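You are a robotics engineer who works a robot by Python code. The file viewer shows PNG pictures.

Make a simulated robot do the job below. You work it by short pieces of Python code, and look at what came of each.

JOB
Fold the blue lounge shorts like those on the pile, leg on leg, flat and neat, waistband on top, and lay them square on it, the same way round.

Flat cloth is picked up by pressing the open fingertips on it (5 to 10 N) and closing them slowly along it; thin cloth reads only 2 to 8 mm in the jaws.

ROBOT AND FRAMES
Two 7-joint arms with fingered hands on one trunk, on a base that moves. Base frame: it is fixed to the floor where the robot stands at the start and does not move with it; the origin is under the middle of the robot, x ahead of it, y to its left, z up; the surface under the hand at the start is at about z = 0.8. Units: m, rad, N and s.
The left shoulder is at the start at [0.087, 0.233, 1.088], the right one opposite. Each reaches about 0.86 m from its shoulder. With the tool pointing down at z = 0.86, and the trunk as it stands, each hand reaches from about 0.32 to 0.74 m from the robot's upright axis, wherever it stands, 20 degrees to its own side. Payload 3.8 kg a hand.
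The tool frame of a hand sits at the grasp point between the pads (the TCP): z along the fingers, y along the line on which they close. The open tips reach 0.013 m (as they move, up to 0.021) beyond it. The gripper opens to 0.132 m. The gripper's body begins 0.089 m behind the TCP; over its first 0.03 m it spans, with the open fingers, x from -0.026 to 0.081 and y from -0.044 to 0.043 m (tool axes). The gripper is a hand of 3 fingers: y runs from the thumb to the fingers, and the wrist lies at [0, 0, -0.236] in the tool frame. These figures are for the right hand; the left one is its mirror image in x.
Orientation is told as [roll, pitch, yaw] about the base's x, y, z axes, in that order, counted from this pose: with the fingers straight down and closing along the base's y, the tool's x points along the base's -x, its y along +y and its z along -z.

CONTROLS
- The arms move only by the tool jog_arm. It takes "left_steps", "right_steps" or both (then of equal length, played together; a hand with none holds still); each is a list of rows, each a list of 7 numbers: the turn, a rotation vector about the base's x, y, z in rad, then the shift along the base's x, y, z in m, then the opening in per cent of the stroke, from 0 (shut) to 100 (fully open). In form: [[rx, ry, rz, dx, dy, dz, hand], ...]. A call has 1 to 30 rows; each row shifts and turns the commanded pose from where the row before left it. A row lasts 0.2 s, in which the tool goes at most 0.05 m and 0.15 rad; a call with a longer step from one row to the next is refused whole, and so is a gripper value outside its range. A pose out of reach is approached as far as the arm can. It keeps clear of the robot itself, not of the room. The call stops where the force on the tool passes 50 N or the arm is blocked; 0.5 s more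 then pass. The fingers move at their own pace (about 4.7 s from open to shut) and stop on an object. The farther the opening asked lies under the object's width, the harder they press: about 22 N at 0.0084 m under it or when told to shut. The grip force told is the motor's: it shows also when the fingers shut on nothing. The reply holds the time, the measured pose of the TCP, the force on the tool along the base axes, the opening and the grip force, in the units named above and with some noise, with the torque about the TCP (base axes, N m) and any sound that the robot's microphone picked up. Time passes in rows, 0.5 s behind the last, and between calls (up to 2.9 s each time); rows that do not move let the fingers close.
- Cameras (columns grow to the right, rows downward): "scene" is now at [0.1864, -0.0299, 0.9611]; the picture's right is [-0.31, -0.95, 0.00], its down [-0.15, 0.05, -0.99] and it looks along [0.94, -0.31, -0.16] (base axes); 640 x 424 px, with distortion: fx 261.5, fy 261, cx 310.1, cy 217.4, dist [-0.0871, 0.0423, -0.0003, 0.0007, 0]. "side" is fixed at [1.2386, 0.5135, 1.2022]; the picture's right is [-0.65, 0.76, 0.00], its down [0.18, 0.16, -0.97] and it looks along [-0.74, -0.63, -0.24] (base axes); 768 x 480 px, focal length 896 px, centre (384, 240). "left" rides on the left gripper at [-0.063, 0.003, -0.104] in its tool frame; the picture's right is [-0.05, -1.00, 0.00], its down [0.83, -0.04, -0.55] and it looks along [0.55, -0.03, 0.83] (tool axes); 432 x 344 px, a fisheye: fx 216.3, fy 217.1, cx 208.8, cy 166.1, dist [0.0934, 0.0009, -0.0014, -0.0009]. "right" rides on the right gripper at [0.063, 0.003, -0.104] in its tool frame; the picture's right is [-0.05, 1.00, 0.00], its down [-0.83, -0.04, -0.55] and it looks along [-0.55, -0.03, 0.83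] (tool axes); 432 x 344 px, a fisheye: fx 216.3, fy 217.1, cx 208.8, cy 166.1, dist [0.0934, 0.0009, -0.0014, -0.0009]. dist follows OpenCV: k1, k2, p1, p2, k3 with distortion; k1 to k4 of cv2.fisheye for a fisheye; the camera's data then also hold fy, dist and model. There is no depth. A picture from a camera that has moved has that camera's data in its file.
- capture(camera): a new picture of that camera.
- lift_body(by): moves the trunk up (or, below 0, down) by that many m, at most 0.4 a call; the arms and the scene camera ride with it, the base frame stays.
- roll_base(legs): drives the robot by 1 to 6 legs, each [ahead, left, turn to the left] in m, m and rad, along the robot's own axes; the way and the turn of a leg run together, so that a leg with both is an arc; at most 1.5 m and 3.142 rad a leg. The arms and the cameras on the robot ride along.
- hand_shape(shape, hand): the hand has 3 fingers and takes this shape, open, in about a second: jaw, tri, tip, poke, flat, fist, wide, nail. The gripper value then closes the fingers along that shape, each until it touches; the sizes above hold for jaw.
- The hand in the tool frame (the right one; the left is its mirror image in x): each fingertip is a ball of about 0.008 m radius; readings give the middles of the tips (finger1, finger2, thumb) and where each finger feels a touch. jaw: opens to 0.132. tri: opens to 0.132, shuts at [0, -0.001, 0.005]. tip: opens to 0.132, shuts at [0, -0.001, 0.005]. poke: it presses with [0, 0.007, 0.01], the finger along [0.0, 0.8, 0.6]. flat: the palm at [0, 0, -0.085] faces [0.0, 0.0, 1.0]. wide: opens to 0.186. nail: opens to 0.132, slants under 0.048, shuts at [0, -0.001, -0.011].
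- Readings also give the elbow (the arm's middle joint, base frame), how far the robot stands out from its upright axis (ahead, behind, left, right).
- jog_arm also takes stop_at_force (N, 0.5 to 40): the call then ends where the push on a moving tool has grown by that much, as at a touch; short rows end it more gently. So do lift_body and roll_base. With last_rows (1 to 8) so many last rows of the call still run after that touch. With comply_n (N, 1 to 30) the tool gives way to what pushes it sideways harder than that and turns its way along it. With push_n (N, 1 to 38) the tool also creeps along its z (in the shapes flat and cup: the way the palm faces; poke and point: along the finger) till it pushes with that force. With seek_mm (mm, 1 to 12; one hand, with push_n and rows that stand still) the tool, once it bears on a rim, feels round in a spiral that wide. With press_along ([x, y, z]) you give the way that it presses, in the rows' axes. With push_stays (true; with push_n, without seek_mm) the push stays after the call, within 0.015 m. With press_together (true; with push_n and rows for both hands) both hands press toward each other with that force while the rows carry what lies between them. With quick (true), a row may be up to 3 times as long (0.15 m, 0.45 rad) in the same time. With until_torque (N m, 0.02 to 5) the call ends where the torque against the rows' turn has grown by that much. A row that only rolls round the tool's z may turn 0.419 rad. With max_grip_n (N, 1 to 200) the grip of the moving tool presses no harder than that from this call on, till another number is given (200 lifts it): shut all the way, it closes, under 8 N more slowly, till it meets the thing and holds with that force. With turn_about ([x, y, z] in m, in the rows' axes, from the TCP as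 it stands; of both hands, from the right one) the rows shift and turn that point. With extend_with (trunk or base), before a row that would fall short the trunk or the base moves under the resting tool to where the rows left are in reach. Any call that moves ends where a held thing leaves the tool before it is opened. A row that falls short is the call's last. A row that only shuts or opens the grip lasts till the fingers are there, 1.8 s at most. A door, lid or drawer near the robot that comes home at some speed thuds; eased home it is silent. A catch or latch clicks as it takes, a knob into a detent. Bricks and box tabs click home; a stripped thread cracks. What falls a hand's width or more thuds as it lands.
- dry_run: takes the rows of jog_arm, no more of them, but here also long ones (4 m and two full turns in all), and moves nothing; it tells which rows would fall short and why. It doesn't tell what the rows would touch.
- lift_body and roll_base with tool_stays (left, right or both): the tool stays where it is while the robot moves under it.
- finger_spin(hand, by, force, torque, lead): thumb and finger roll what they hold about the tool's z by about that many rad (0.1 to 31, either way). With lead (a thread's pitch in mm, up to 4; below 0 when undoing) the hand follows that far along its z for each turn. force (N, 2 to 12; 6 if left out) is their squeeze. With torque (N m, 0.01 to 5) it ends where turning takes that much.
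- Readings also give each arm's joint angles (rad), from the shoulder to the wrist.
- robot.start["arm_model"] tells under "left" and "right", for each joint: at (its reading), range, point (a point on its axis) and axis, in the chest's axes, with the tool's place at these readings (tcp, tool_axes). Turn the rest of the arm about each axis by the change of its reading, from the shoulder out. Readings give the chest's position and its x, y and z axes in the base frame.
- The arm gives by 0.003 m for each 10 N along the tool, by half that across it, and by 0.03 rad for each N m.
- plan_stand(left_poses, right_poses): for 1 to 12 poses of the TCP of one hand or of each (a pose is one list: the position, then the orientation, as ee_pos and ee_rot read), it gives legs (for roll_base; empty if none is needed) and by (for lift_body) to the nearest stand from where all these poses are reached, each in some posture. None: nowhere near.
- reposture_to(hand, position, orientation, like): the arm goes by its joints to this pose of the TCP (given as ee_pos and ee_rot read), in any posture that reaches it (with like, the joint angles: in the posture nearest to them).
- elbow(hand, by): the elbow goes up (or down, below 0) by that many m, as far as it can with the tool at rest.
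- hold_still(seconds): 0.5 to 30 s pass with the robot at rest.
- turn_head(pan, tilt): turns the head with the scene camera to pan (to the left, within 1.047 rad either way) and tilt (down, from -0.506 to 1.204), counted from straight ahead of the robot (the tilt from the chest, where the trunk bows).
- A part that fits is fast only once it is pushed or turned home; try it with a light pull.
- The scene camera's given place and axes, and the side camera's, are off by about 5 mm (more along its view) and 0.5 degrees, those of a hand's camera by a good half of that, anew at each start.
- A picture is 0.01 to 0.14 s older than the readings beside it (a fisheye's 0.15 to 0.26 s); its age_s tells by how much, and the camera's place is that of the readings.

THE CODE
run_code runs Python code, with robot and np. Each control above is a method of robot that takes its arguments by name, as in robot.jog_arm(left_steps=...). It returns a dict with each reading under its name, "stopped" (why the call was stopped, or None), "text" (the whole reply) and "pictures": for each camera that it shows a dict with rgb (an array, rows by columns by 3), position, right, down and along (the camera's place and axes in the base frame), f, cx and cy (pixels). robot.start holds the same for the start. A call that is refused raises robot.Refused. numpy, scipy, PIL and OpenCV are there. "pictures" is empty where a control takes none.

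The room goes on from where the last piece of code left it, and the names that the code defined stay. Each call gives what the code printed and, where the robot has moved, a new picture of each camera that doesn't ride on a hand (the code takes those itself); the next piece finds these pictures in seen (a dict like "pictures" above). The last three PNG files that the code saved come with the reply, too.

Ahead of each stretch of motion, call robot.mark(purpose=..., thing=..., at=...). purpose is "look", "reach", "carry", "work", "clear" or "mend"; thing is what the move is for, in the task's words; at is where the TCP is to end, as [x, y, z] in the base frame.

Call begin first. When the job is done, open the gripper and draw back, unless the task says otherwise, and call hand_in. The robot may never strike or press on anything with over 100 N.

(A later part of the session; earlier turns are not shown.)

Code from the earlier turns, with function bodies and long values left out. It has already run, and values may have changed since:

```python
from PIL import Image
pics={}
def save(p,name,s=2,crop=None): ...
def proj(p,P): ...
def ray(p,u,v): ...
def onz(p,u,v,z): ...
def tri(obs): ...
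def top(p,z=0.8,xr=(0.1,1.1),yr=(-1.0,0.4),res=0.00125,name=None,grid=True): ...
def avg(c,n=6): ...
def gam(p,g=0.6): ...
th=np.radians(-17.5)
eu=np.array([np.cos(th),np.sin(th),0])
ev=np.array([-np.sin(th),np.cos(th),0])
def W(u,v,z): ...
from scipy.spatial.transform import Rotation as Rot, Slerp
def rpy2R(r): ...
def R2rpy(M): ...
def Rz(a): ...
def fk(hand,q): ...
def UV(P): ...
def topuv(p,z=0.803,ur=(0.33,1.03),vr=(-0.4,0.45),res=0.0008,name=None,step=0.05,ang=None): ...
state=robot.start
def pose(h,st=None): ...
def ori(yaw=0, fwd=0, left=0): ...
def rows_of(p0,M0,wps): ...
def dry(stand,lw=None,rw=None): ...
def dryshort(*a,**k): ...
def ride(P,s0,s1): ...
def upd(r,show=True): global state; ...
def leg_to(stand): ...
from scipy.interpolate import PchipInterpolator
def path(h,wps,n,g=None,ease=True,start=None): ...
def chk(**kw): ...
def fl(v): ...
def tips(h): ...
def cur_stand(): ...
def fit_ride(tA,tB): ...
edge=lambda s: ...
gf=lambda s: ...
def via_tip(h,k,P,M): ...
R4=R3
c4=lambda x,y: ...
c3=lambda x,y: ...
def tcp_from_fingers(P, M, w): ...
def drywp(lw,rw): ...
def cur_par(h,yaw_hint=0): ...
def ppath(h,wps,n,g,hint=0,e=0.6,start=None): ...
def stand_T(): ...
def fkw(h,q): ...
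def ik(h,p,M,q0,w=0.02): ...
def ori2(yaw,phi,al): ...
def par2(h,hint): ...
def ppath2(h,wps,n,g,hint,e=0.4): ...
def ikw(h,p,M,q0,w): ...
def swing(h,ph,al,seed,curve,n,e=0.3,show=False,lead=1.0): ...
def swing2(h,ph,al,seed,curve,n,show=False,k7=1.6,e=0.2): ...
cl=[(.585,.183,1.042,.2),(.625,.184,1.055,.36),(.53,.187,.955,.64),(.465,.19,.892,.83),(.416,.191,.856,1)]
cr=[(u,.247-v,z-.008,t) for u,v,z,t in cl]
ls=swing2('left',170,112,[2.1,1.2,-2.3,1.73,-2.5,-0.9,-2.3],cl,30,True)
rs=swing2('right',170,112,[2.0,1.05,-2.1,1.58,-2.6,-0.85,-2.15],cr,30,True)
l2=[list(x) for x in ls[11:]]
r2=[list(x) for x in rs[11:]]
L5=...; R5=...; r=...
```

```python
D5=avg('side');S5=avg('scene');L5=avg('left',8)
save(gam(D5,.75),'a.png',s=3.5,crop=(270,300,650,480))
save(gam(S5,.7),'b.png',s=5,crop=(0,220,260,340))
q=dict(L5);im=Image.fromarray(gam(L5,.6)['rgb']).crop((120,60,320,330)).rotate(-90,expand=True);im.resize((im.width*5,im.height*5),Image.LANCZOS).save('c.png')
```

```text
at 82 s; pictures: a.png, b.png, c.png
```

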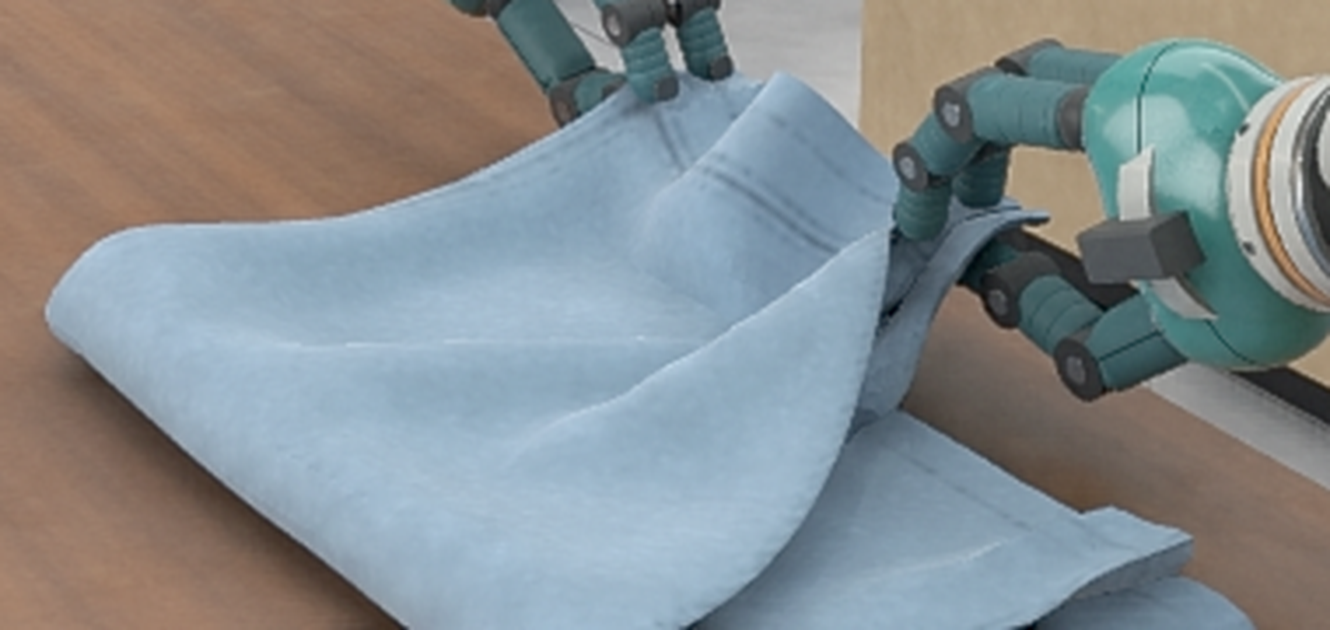

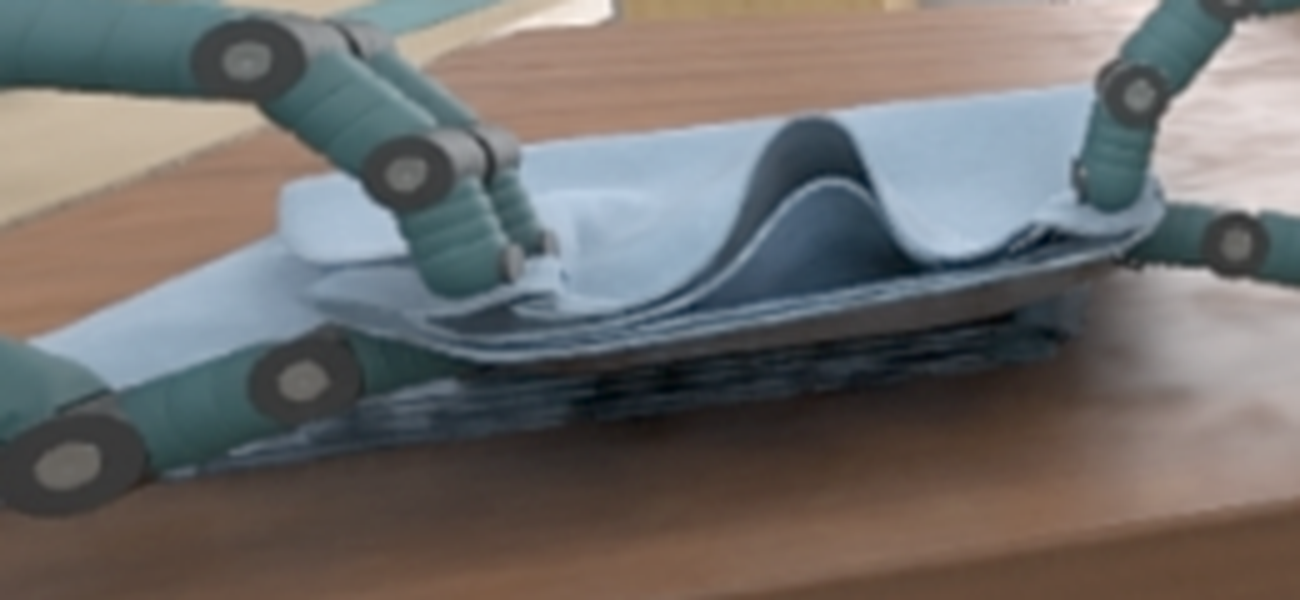

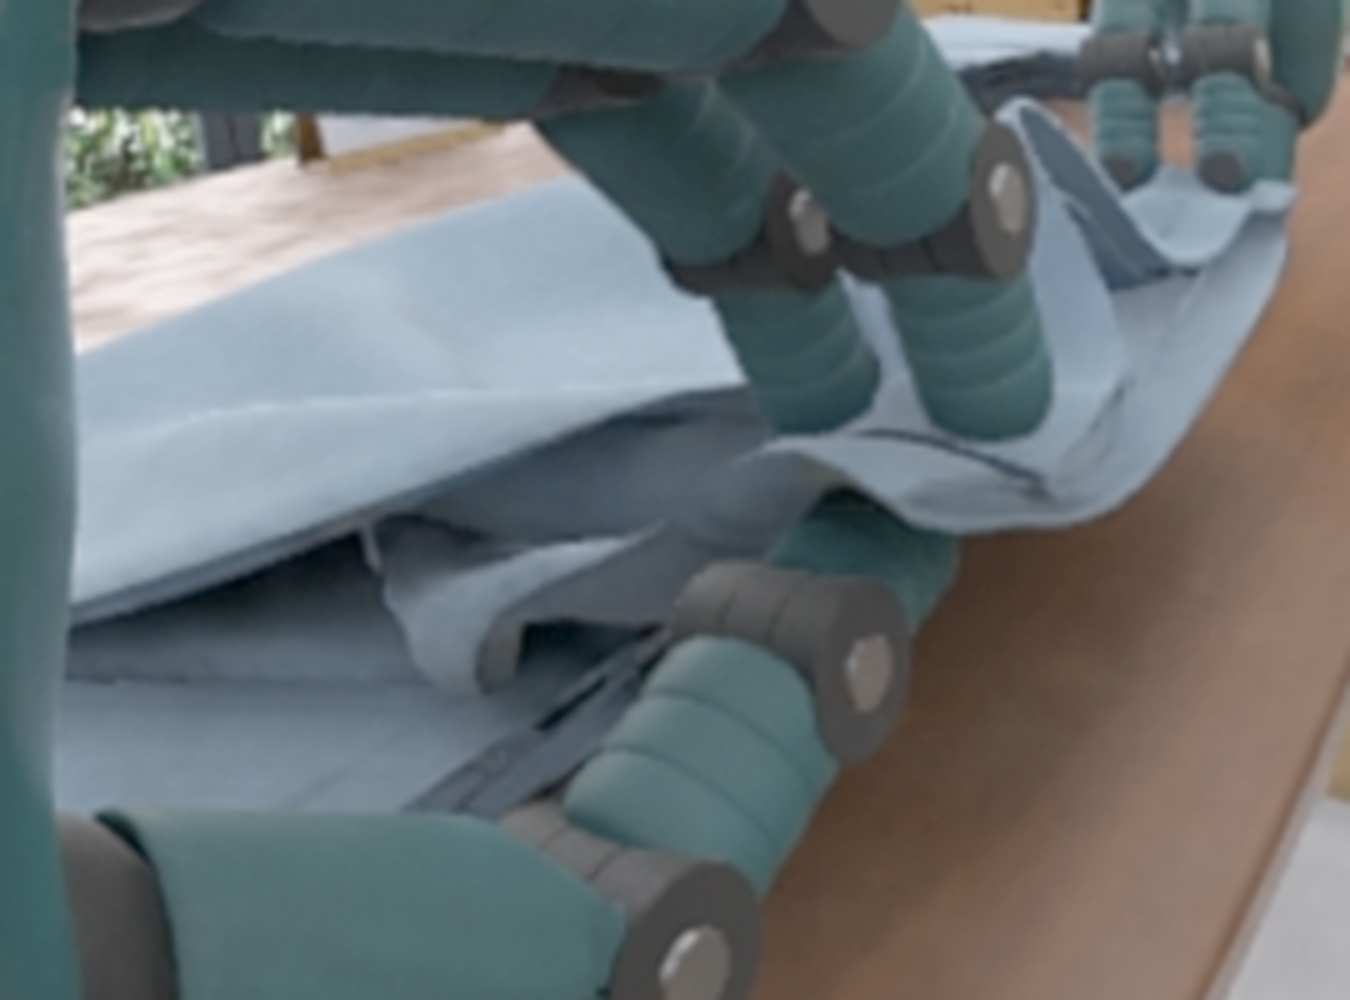

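```python
cv=lambda X,Y:(120+Y/5,60+270-X/5)
for nm,q,z in [('contact far',(70,680),.808),('contact mid',(250,682),.808),('contact near',(440,685),.808),('curl',(485,692),.808),('edge up',(370,530),.82),('top edge far',(70,620),.82),('hem',(410,808),.807),('hem',(660,630),.807)]:
    print(nm,UV(onz(L5,*cv(*q),z)))
print(UV(L5['position']))
print('side: fold corner',UV(onz(D5,284,388,.812)),UV(onz(D5,284,388,.82)))
topuv(D5,z=0.812,ur=(0.35,0.75),vr=(-0.05,0.42),res=0.0005,name='a.png');
topuv(gam(L5,.6),z=0.808,ur=(0.35,0.75),vr=(-0.05,0.42),res=0.0005,name='b.png');
```

```text
contact far [0.5335 0.2538 0.808 ]
contact mid [0.506 0.234 0.808]
contact near [0.4793 0.2162 0.808 ]
curl [0.4721 0.2133 0.808 ]
edge up [0.5094 0.2036 0.82  ]
top edge far [0.5296 0.251  0.82  ]
hem [0.463  0.2361 0.807 ]
hem [0.4609 0.1853 0.807 ]
[0.3613 0.2917 0.9088]
side: fold corner [0.6414 0.0325 0.812 ] [0.6493 0.0495 0.82  ]
at 82 s; pictures: a.png, b.png
```

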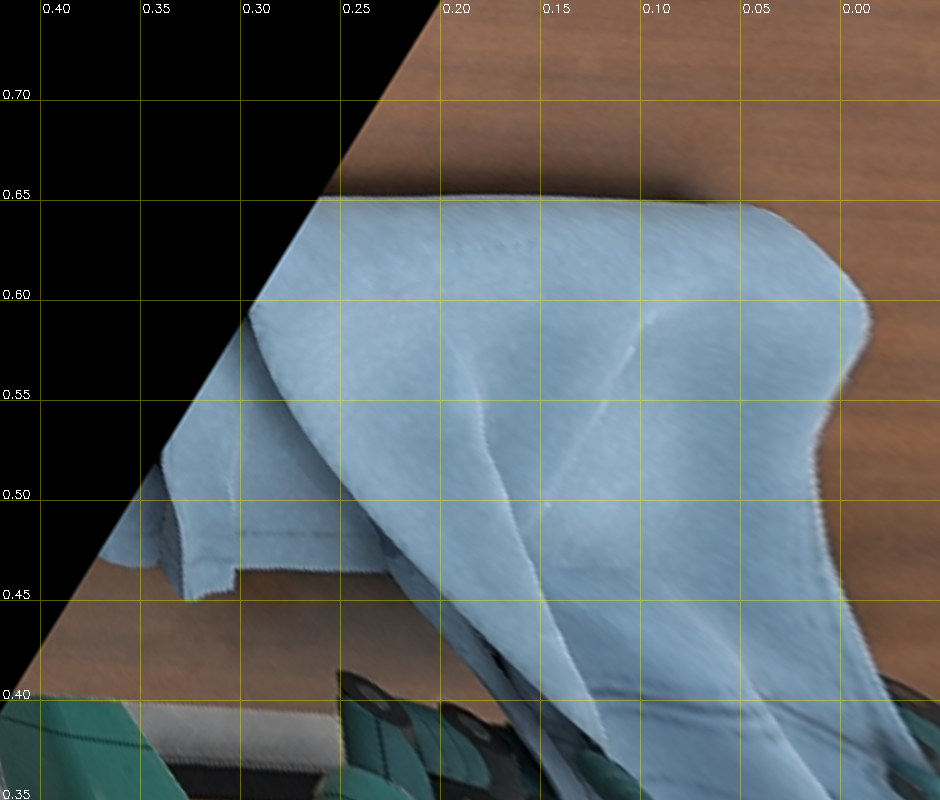

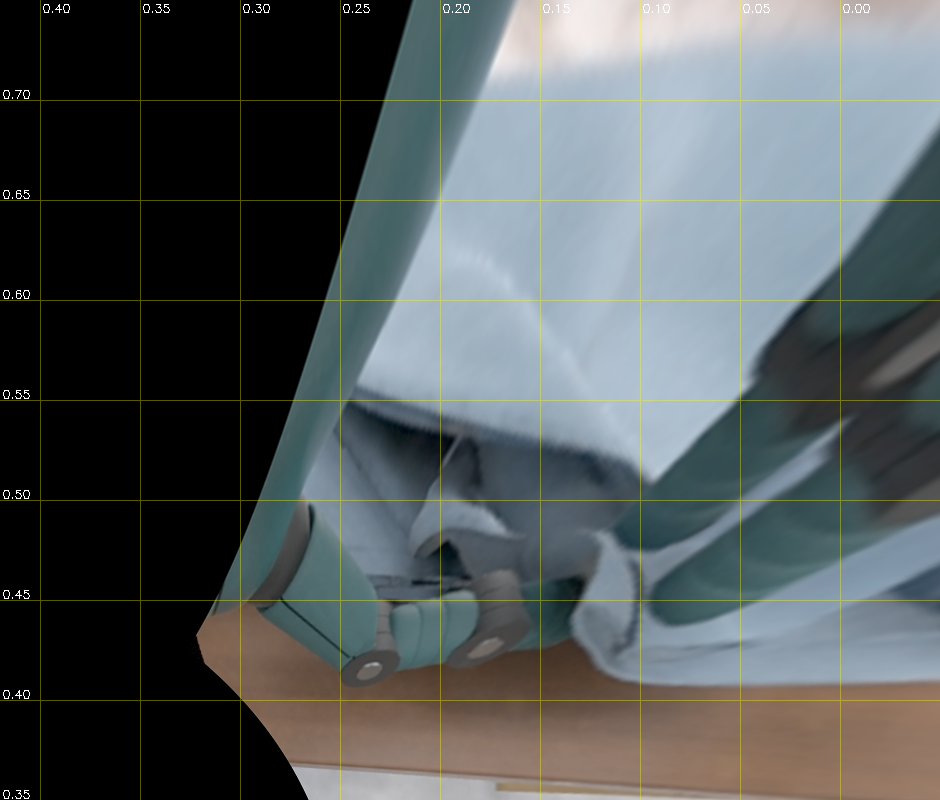

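```python
ls=ppath2('left',[(.412,.199,.860,0,170,-120,.35),(.41,.235,.862,0,170,-126,.7),(.41,.275,.885,0,170,-130,1)],12,lambda s:min(22,6+s*45),[0,170,-112],e=0.2)
rs=ppath2('right',[(.412,.049,.852,180,170,120,.35),(.41,.013,.854,180,170,126,.7),(.41,-.027,.877,180,170,130,1)],12,lambda s:min(22,7+s*45),[180,170,112],e=0.2)
if chk(left_steps=ls,right_steps=rs):
    robot.mark(purpose='clear',thing='blue lounge shorts: let the waistband go',at=fl(W(.41,.275,.885)))
    r=upd(robot.jog_arm(left_steps=ls,right_steps=rs));print(r['left_joint angles'],r['right_joint angles'])
    print([l for l in r['text'].split('\n') if 'reach' in l or 'touch' in l])
    D5=avg('side');S5=avg('scene');L5=avg('left',6);R5=avg('right',6)
    save(gam(D5,.75),'a.png',s=3.5,crop=(270,300,650,480))
    save(gam(S5,.7),'b.png',s=5,crop=(0,220,260,340))
    Image.fromarray(np.hstack([np.rot90(gam(L5,.7)['rgb'],-1),np.rot90(gam(R5,.7)['rgb'],1)])).resize((1376,864),Image.LANCZOS).save('c.png')
```

```text
left_steps max step 0.013 0.033
right_steps max step 0.013 0.033
left hand would fall short: row 9, 10, 11, 12 (row 9: joint 3, 5 at its end (1 is at the shoulder); short by 0.003 m and 0.0 rad; another posture of the arm reaches the last pose; with extend_with the robot looks for a place from which the rows are in reach)
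at 82 s; pictures: scene, side
```

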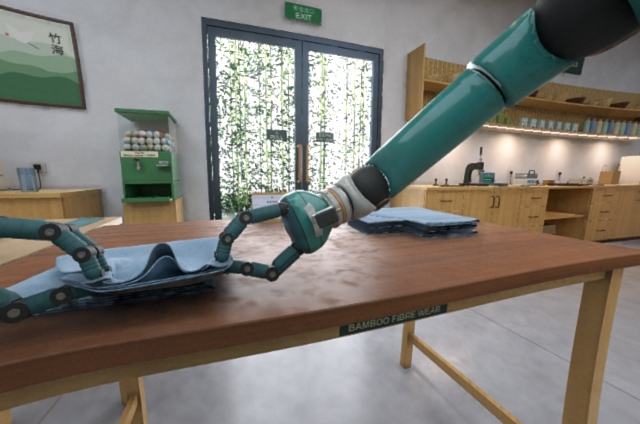

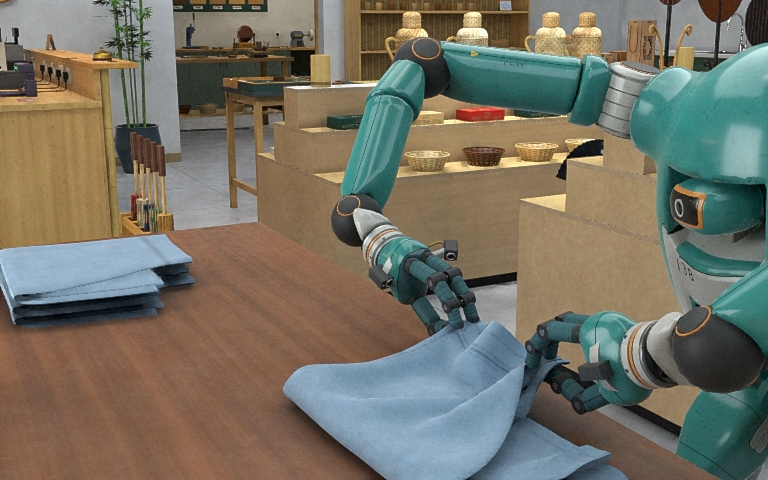

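```python
ls=ppath2('left',[(.412,.199,.864,0,170,-114,.35),(.41,.235,.866,0,168,-114,.7),(.41,.275,.888,0,164,-112,1)],12,lambda s:min(22,6+s*45),[0,170,-112],e=0.2)
rs=ppath2('right',[(.412,.049,.856,180,170,114,.35),(.41,.013,.858,180,168,114,.7),(.41,-.027,.88,180,164,112,1)],12,lambda s:min(22,7+s*45),[180,170,112],e=0.2)
if chk(left_steps=ls,right_steps=rs):
    robot.mark(purpose='clear',thing='blue lounge shorts: let the waistband go',at=fl(W(.41,.275,.888)))
    r=upd(robot.jog_arm(left_steps=ls,right_steps=rs));print(r['left_joint angles'],r['right_joint angles'])
    print([l for l in r['text'].split('\n') if 'reach' in l or 'touch' in l])
    D5=avg('side');S5=avg('scene');L5=avg('left',6);R5=avg('right',6)
    save(gam(D5,.75),'a.png',s=3.5,crop=(270,300,650,480))
    save(gam(S5,.7),'b.png',s=5,crop=(0,220,260,340))
    Image.fromarray(np.hstack([np.rot90(gam(L5,.7)['rgb'],-1),np.rot90(gam(R5,.7)['rgb'],1)])).resize((1376,864),Image.LANCZOS).save('c.png')
```

```text
left_steps max step 0.013 0.023
right_steps max step 0.013 0.023
every row is in reach
stopped: None clock 84.4
left uvz [0.41   0.2751 0.8882] rpy [ 68.2 -15.8 162.6] F [0.4, -0.2, 0.5] w 0.0287 gf 0.0
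right uvz [ 0.4094 -0.0277  0.8802] rpy [ 67.8  16.2 -17.4] F [1.8, 1.2, 2.7] w 0.0304 gf 0.0
base [-0.0935  0.1222] -4.6
[2.185, 1.461, -2.295, 1.676, -2.864, -1.021, -1.902] [2.162, 1.168, -2.246, 1.506, -2.801, -1.08, -1.895]
[]
at 84 s; pictures: scene, side, a.png, b.png, c.png
```

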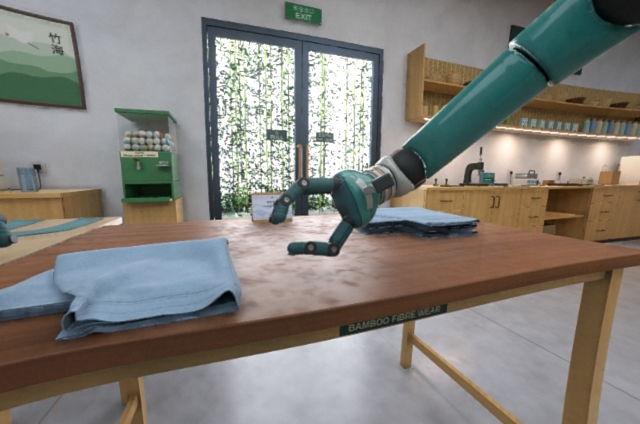

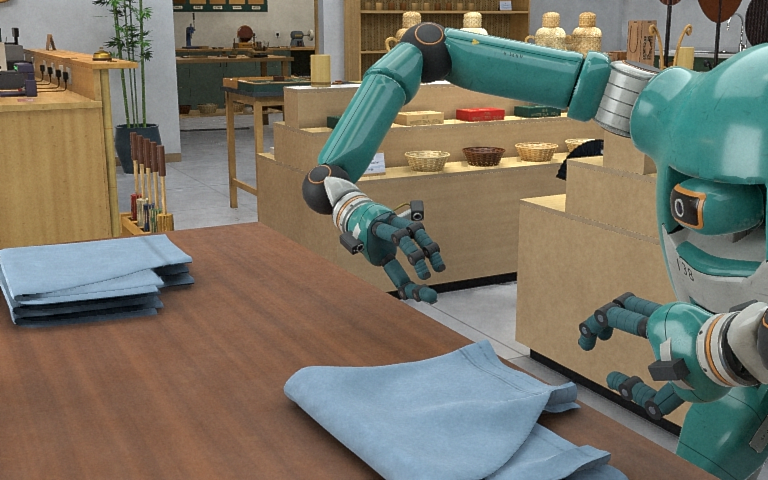

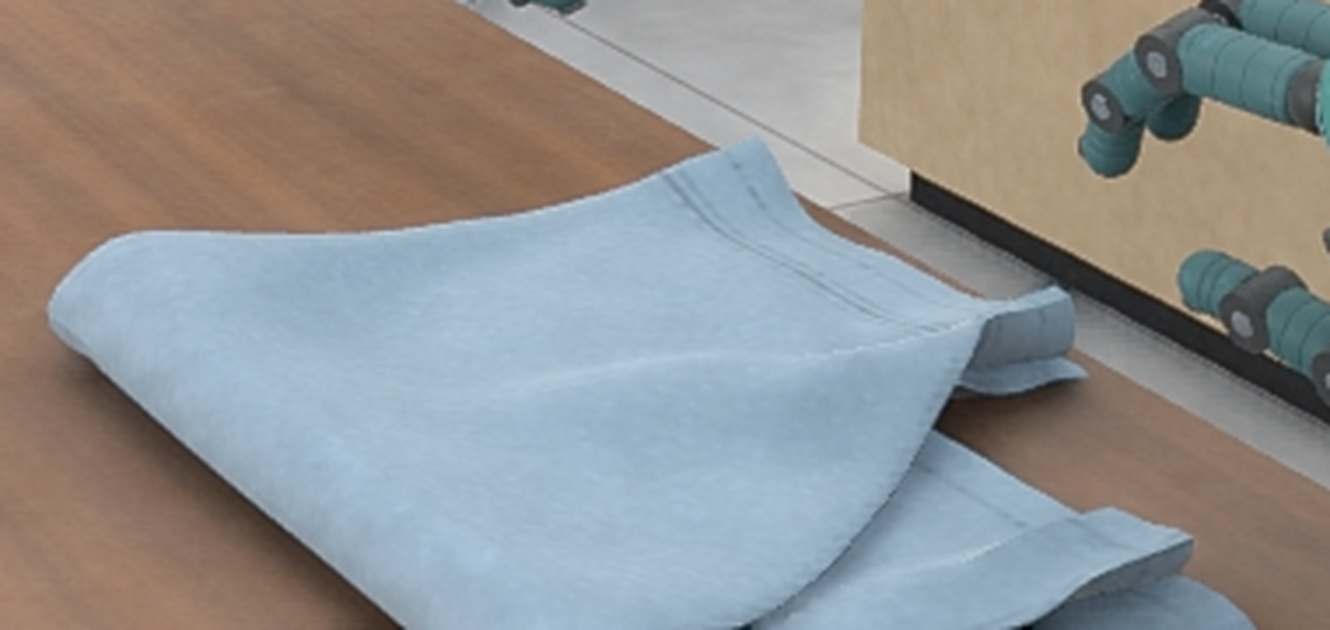

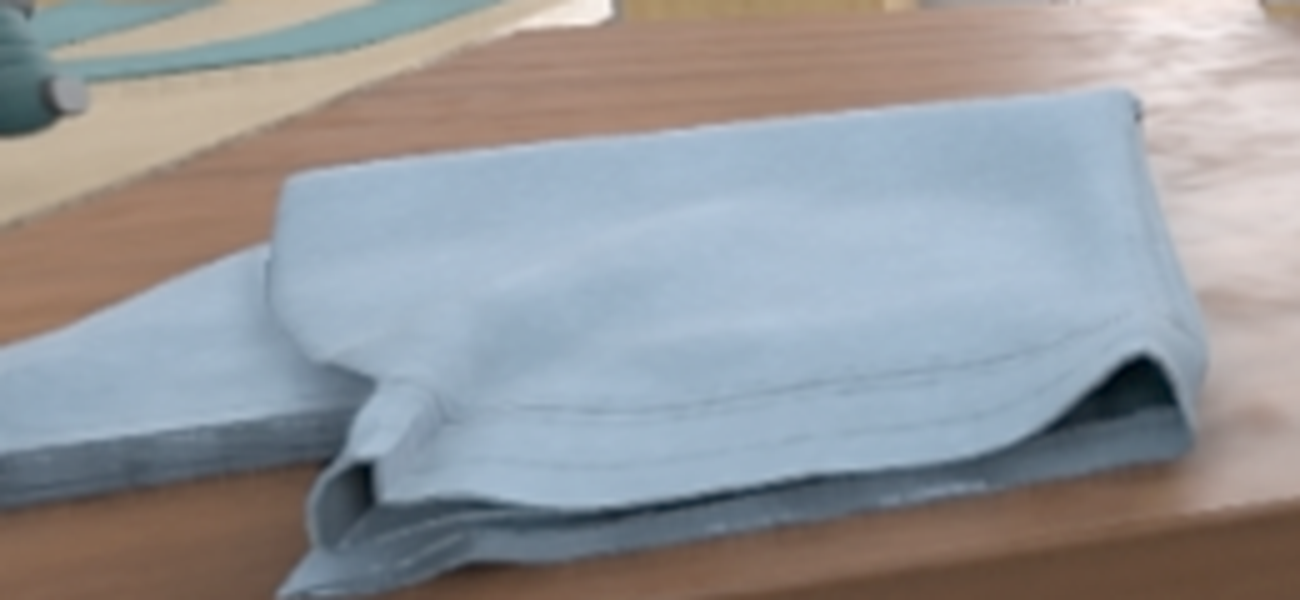

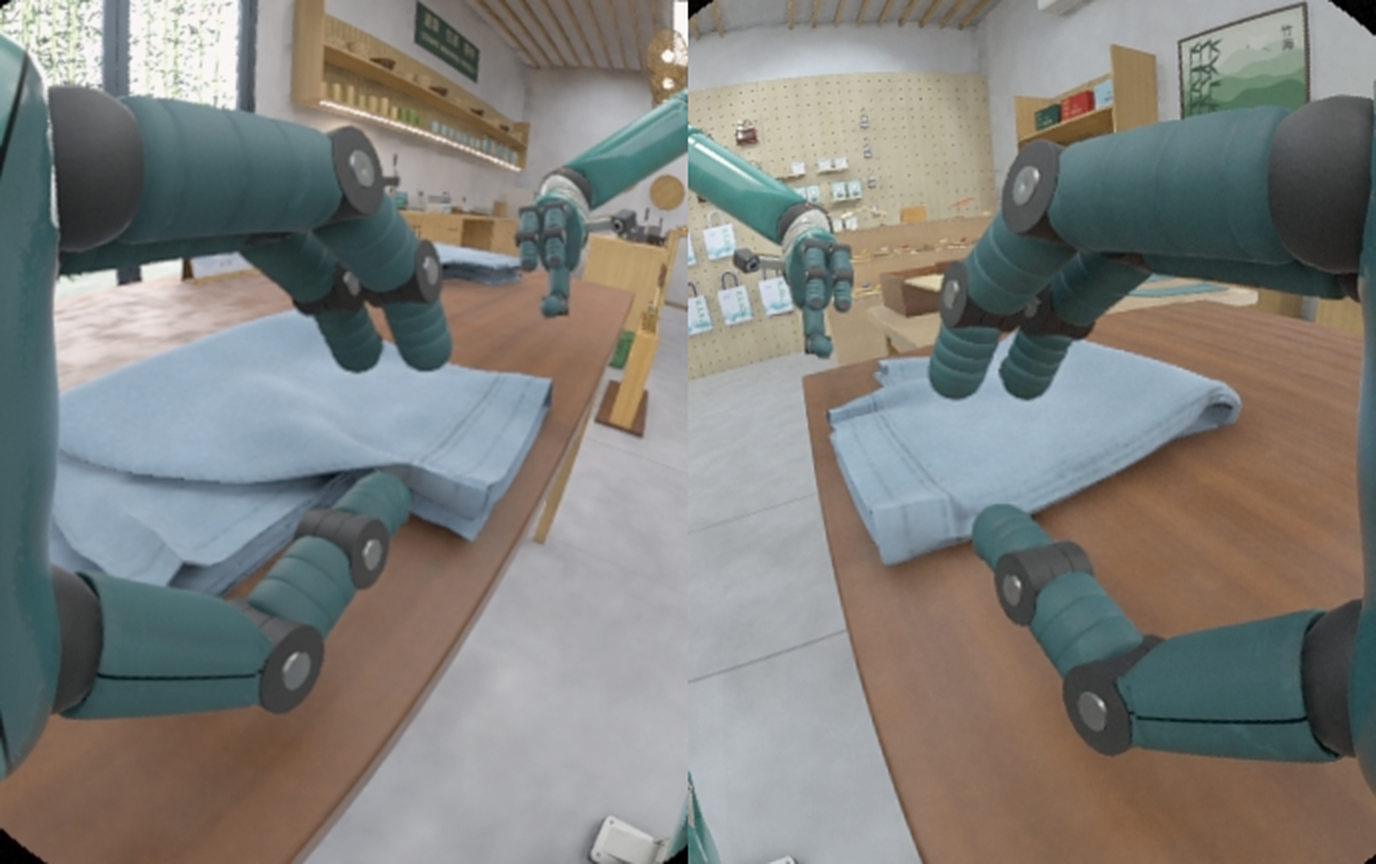

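```python
R5=avg('right',12)
im=Image.fromarray(np.rot90(gam(R5,.7)['rgb'],1)).crop((200,170,300,240));im.resize((1200,840),Image.LANCZOS).save('a.png')
# right picture rotated ccw: X=y, Y=431-x
cr_=lambda X,Y:(431-Y,X)
for nm,o in [('fold top R',[(R5,*cr_(265,191)),(D5,308,366),(S5,226,238)]),('waist R bottom',[(R5,*cr_(99,282)),(S5,238,311)]),('waist R peak',[(R5,*cr_(90,252)),(S5,229,290),(D5,487,340)]),('waist L bottom',[(S5,55.5,339),(D5,580,407)]),('waist L top',[(S5,72,311),(D5,571,382)]),('fold top L',[(S5,57,256),(R5,*cr_(198,168))])]:
    X,e=tri(o);print(nm,UV(X),e)
topuv(D5,z=0.815,ur=(0.33,0.72),vr=(-0.05,0.42),res=0.0005,name='b.png');
```

```text
fold top R [0.6143 0.038  0.8337] [array([2.5, 0.3]), array([0.2, 0.1]), array([0.5, 1.7])]
waist R bottom [0.3784 0.0455 0.7994] [array([5.1, 0.4]), array([2.8, 3.1])]
waist R peak [0.3806 0.0559 0.8262] [array([3.3, 1.6]), array([1.1, 3.7]), array([ 0.3, -1.6])]
waist L bottom [0.3885 0.223  0.8035] [array([-1.9,  1.3]), array([-1.3, -0.6])]
waist L top [0.3907 0.2093 0.828 ] [array([-2.3,  1.6]), array([-1.7, -1. ])]
fold top L [0.773  0.3778 0.779 ] [array([2.3, 5.8]), array([ 4.4, -0.2])]
at 84 s; pictures: a.png, b.png
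```

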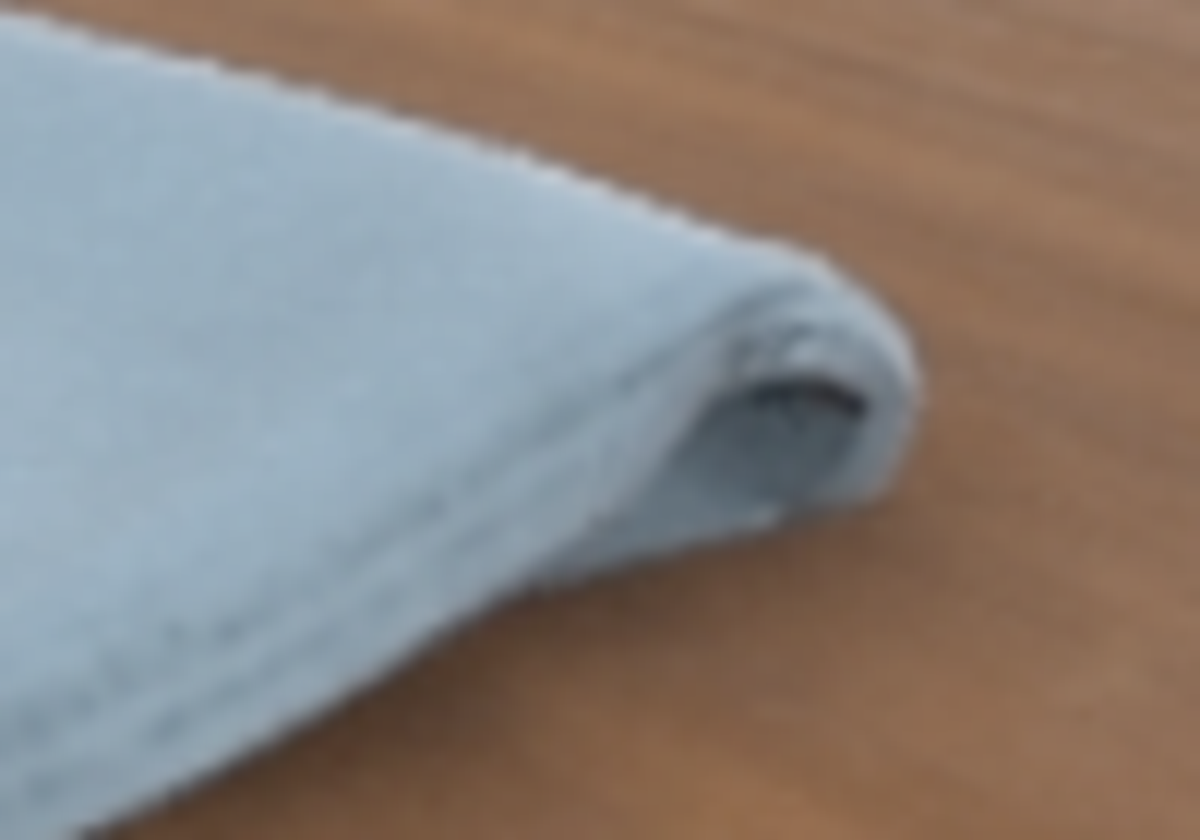

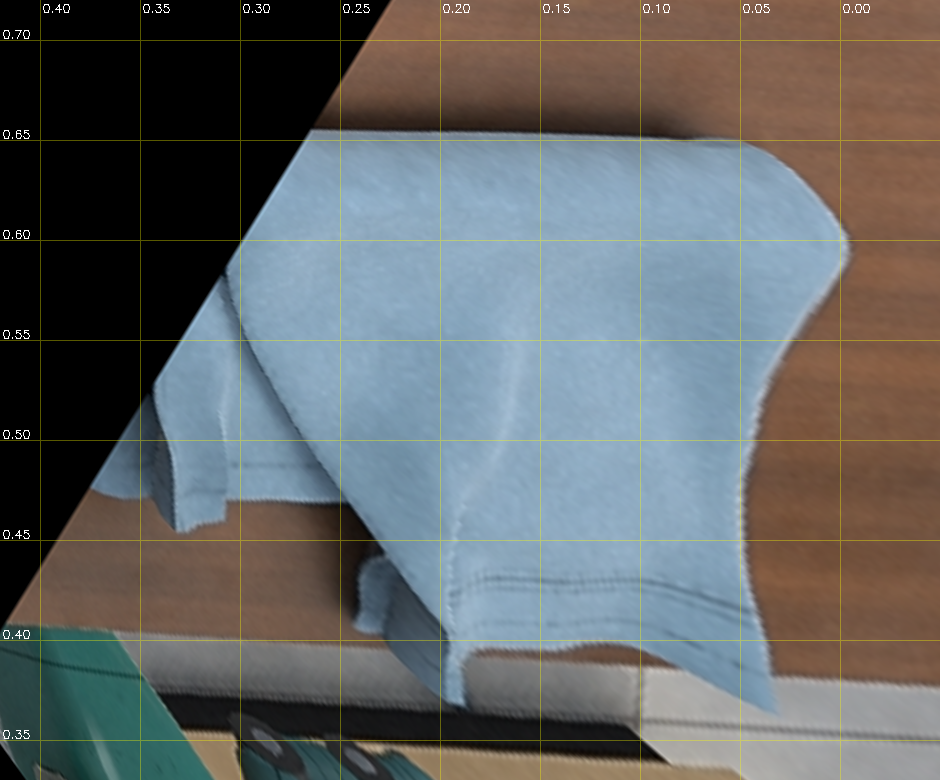

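```python
def ori3(h,phi,down,fw,ang=0):
    sg=-1 if h=='left' else 1
    M=ori2(0 if h=='left' else 180,phi,sg*90)
    M=Rot.from_rotvec(-sg*eu*np.radians(down)).as_matrix()@M
    return Rz(np.radians(-sg*fw+ang))@M
for h in ('left','right'): print(h,[UV(ori3(h,105,22,20)[:,k]).round(2) for k in range(3)])
def ik_at(stand,h,p,M,q0):
    o=W(stand[0],stand[1],0);A=Rz(th+np.radians(stand[2]));x,y,hd=state['robot x, y, heading'];B=Rz(hd)
    p2,M2=B@A.T@(p-o)+[x,y,0],B@A.T@M
    q=ikw(h,p2,M2,np.array(q0),0.01);pp,T,_=fkw(h,q)
    return q.round(2),round(np.linalg.norm(pp-p2),4),round(np.degrees(Rot.from_matrix(T@M2.T).magnitude()),1)
ql=[2.1,1.2,-2.3,1.3,-2.6,-1,-0.8]
s=cur_stand()
for st in (s,(0.0,0.17,-2)):
  for d,f in [(22,0),(22,15),(25,25),(30,30),(30,40)]:
    print(np.round(st,2),d,f,ik_at(st,'left',W(.62,.285,.823),ori3('left',105,d,f),ql),ik_at(st,'right',W(.618,.06,.817),ori3('right',105,d,f),ql))
# pile, in the shorts' frame
PL,PR=np.array([.6904,-.6158,0]),np.array([.5781,-.872,0]);print(UV(PL),UV(PR))
for d,f in [(10,15),(15,25),(22,25),(25,35)]:
    st=(0.145,-0.47,-4)
    print(d,f,ik_at(st,'left',W(.825,-.41,.865),ori3('left',105,d,f,-4.5),ql),ik_at(st,'right',W(.807,-.635,.86),ori3('right',105,d,f,-4.5),ql))
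save(pics['scene'],'a.png',s=5,crop=(0,190,240,310))
```

```text
left [array([ 0.12,  0.43, -0.9 ]), array([0.94, 0.24, 0.24]), array([ 0.32, -0.87, -0.37])]
right [array([-0.12,  0.43,  0.9 ]), array([ 0.94, -0.24,  0.24]), array([ 0.32,  0.87, -0.37])]
[-0.09  0.12 -4.56] 22 0 (array([ 1.7 ,  0.75, -2.01,  0.19, -2.76, -1.52, -0.63]), np.float64(0.0038), np.float64(5.1)) (array([ 1.81,  0.42, -2.04,  0.19, -2.76, -1.27, -0.57]), np.float64(0.0071), np.float64(9.3))
[-0.09  0.12 -4.56] 22 15 (array([ 1.87,  0.99, -2.22,  0.81, -2.5 , -1.11, -0.77]), np.float64(0.0), np.float64(0.0)) (array([ 1.9 ,  0.54, -2.18,  0.54, -2.52, -1.05, -0.63]), np.float64(0.0), np.float64(0.0))
[-0.09  0.12 -4.56] 25 25 (array([ 1.97,  1.11, -2.22,  1.13, -2.45, -0.78, -0.83]), np.float64(0.0), np.float64(0.0)) (array([ 2.  ,  0.7 , -2.15,  0.96, -2.45, -0.67, -0.73]), np.float64(0.0), np.float64(0.0))
[-0.09  0.12 -4.56] 30 30 (array([ 2.06,  1.14, -2.27,  1.26, -2.46, -0.6 , -0.79]), np.float64(0.0), np.float64(0.0)) (array([ 2.08,  0.72, -2.19,  1.09, -2.44, -0.49, -0.68]), np.float64(0.0), np.float64(0.0))
[-0.09  0.12 -4.56] 30 40 (array([ 2.01,  1.24, -2.11,  1.45, -2.34, -0.31, -0.9 ]), np.float64(0.0), np.float64(0.0)) (array([ 2.02,  0.81, -1.99,  1.28, -2.39, -0.17, -0.77]), np.float64(0.0), np.float64(0.0))
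[ 0.    0.17 -2.  ] 22 0 (array([ 1.98,  0.99, -2.24,  1.1 , -2.62, -1.12, -0.89]), np.float64(0.0), np.float64(0.0)) (array([ 1.96,  0.86, -2.22,  0.98, -2.62, -1.16, -0.86]), np.float64(0.0), np.float64(0.0))
[ 0.    0.17 -2.  ] 22 15 (array([ 2.  ,  1.16, -2.18,  1.44, -2.47, -0.74, -1.01]), np.float64(0.0), np.float64(0.0)) (array([ 1.99,  1.03, -2.16,  1.35, -2.48, -0.76, -0.97]), np.float64(0.0), np.float64(0.0))
[ 0.    0.17 -2.  ] 25 25 (array([ 1.98,  1.25, -2.08,  1.64, -2.37, -0.44, -1.09]), np.float64(0.0), np.float64(0.0)) (array([ 1.98,  1.12, -2.07,  1.56, -2.39, -0.45, -1.04]), np.float64(0.0), np.float64(0.0))
[ 0.    0.17 -2.  ] 30 30 (array([ 1.99,  1.29, -2.02,  1.73, -2.43, -0.23, -0.99]), np.float64(0.0), np.float64(0.0)) (array([ 2.  ,  1.15, -2.02,  1.65, -2.44, -0.25, -0.96]), np.float64(0.0), np.float64(0.0))
[ 0.    0.17 -2.  ] 30 40 (array([ 2.29,  1.14, -2.47,  1.85, -1.23, -0.41, -1.92]), np.float64(0.0), np.float64(0.0)) (array([ 2.29,  1.  , -2.47,  1.78, -1.26, -0.44, -1.83]), np.float64(0.0), np.float64(0.0))
[ 0.8436 -0.3797  0.    ] [ 0.8136 -0.6578  0.    ]
10 15 (array([ 1.91,  0.97, -2.09,  1.07, -2.39, -1.01, -0.93]), np.float64(0.0), np.float64(0.0)) (array([ 1.9 ,  0.99, -2.09,  1.07, -2.39, -1.02, -0.94]), np.float64(0.0), np.float64(0.0))
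15 25 (array([ 1.97,  1.09, -2.06,  1.35, -2.31, -0.68, -1.03]), np.float64(0.0), np.float64(0.0)) (array([ 1.96,  1.11, -2.06,  1.35, -2.3 , -0.68, -1.04]), np.float64(0.0), np.float64(0.0))
22 25 (array([ 2.08,  1.08, -2.14,  1.38, -2.41, -0.6 , -0.89]), np.float64(0.0), np.float64(0.0)) (array([ 2.06,  1.1 , -2.14,  1.38, -2.4 , -0.6 , -0.91]), np.float64(0.0), np.float64(0.0))
25 35 (array([ 2.03,  1.17, -1.98,  1.57, -2.36, -0.27, -0.94]), np.float64(0.0), np.float64(0.0)) (array([ 2.01,  1.19, -1.97,  1.57, -2.35, -0.27, -0.96]), np.float64(0.0), np.float64(0.0))
at 84 s; pictures: a.png
```

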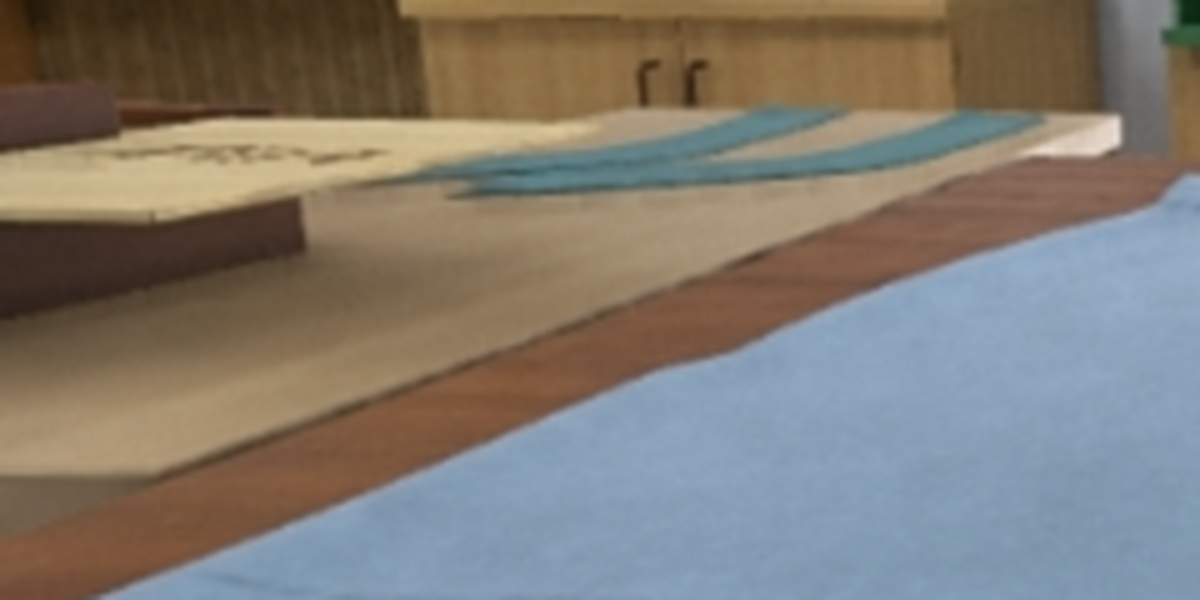

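```python
S0=pics['scene']
for nm,o in [('paper near-right',[(S0,30.5,233),(R4,395,202)]),('paper far-right',[(S0,118,214),(R4,346,320)]),('table corner',[(S0,30,284),(R4,243,187)]),('box far',[(S0,60,240),(R4,380,235)])]:
    X,e=tri(o);print(nm,UV(X),e)
save(gam(R4,.8),'a.png',s=4,crop=(220,100,432,344))
save(gam(R5,.8),'b.png',s=5,crop=(230,60,330,300))
im=Image.fromarray(np.rot90(gam(R5,.8)['rgb'],1)).crop((60,110,300,200));im.resize((1440,540),Image.LANCZOS).save('b.png')
```

```text
paper near-right [0.2466 0.099  0.9694] [array([-41.2, -94.9]), array([-10395., -10202.])]
paper far-right [0.7946 0.5397 0.904 ] [array([-22.5, -13.8]), array([-33.8,  -1.3])]
table corner [0.5451 0.4466 0.8002] [array([-1.3,  0.7]), array([-0.3,  1.5])]
box far [-0.2663 -0.4333  1.0805] [array([-10060., -10240.]), array([-10380., -10235.])]
at 84 s; pictures: a.png, b.png
```

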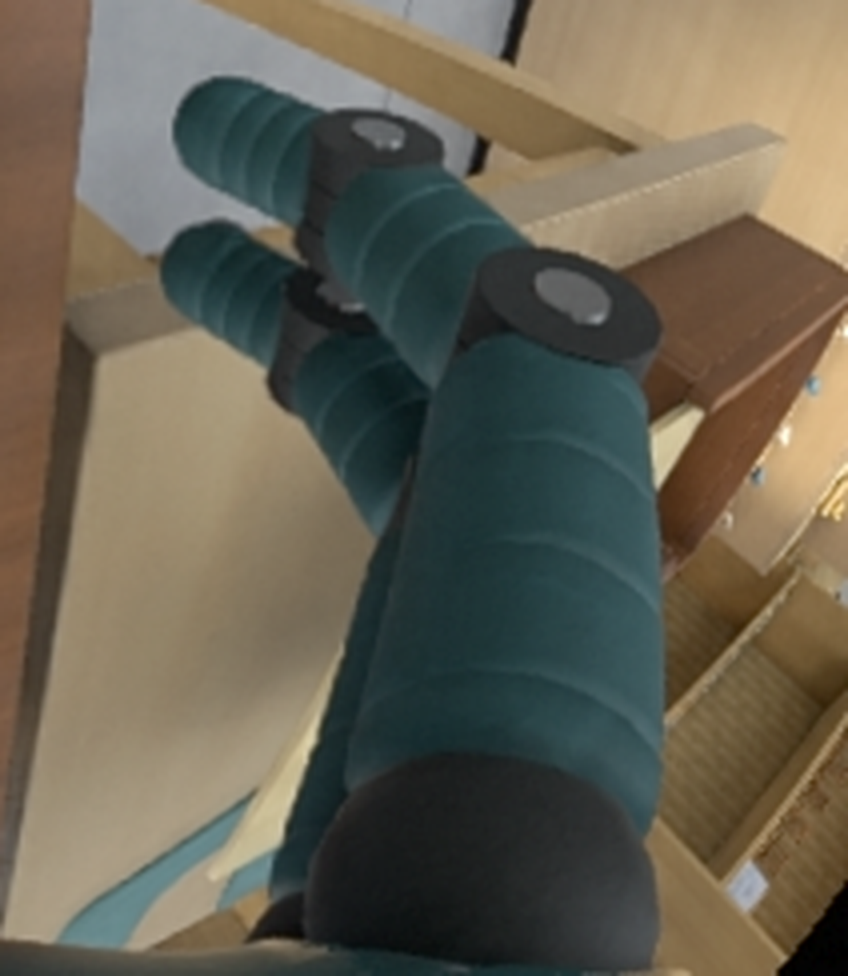

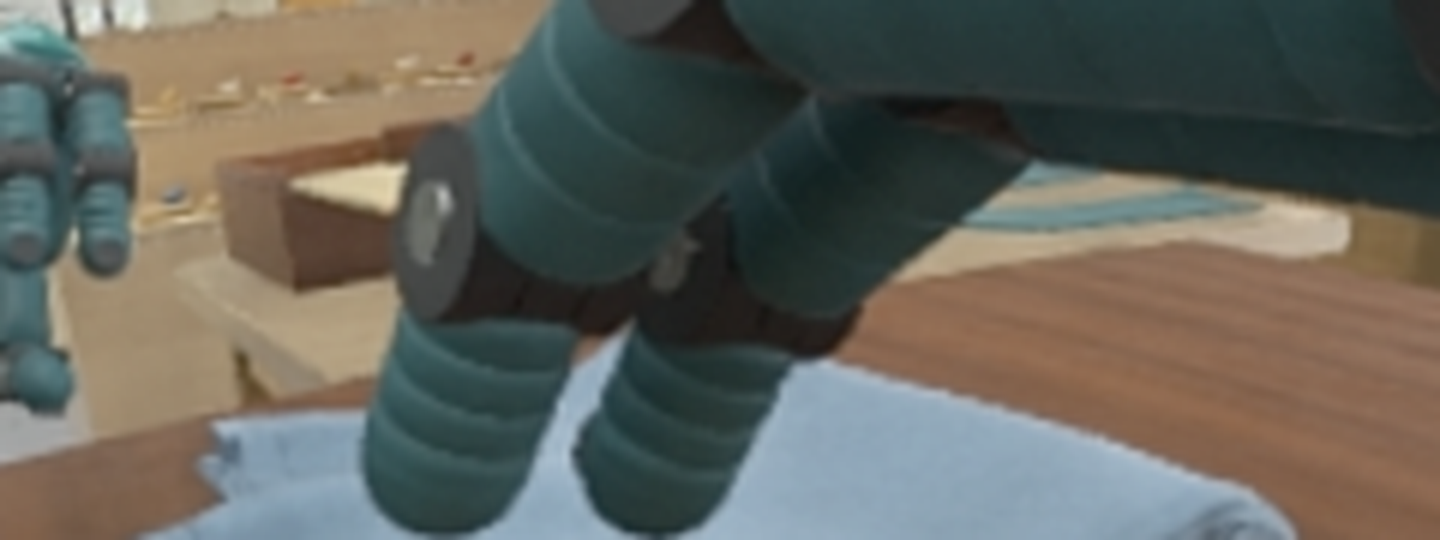

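```python
X,e=tri([(R4,395,202),(R5,*cr_(108.3,140.8))]);print('paper at box',UV(X),e)
X2,e=tri([(R4,393,196),(R5,*cr_(107,140))]);print('box top corner',UV(X2),e)
print('box bottom',UV(onz(R5,*cr_(110,158.3),.8)))
for z in (0.85,0.87,0.89): print(z,'near-right',UV(onz(S0,30.5,233,z)),'far-right',UV(onz(S0,118,214,z)))
X,e=tri([(S0,118,214),(R4,272.5,320)]);print('paper far-right',UV(X),e)
```

```text
paper at box [0.6051 0.6724 0.8639] [array([-6.3, -6.7]), array([3.7, 0.4])]
box top corner [0.6011 0.6756 0.8618] [array([-3.4, -4.3]), array([2.2, 0.4])]
box bottom [0.5752 0.5965 0.8   ]
0.85 near-right [0.6759 0.5773 0.85  ] far-right [0.9296 0.5896 0.85  ]
0.87 near-right [0.5878 0.4784 0.87  ] far-right [0.7959 0.4884 0.87  ]
0.89 near-right [0.4998 0.3794 0.89  ] far-right [0.6621 0.3872 0.89  ]
paper far-right [0.7782 0.4751 0.8726] [array([0., 0.]), array([ 0., -0.])]
at 84 s; pictures: none, as the robot has not moved
```

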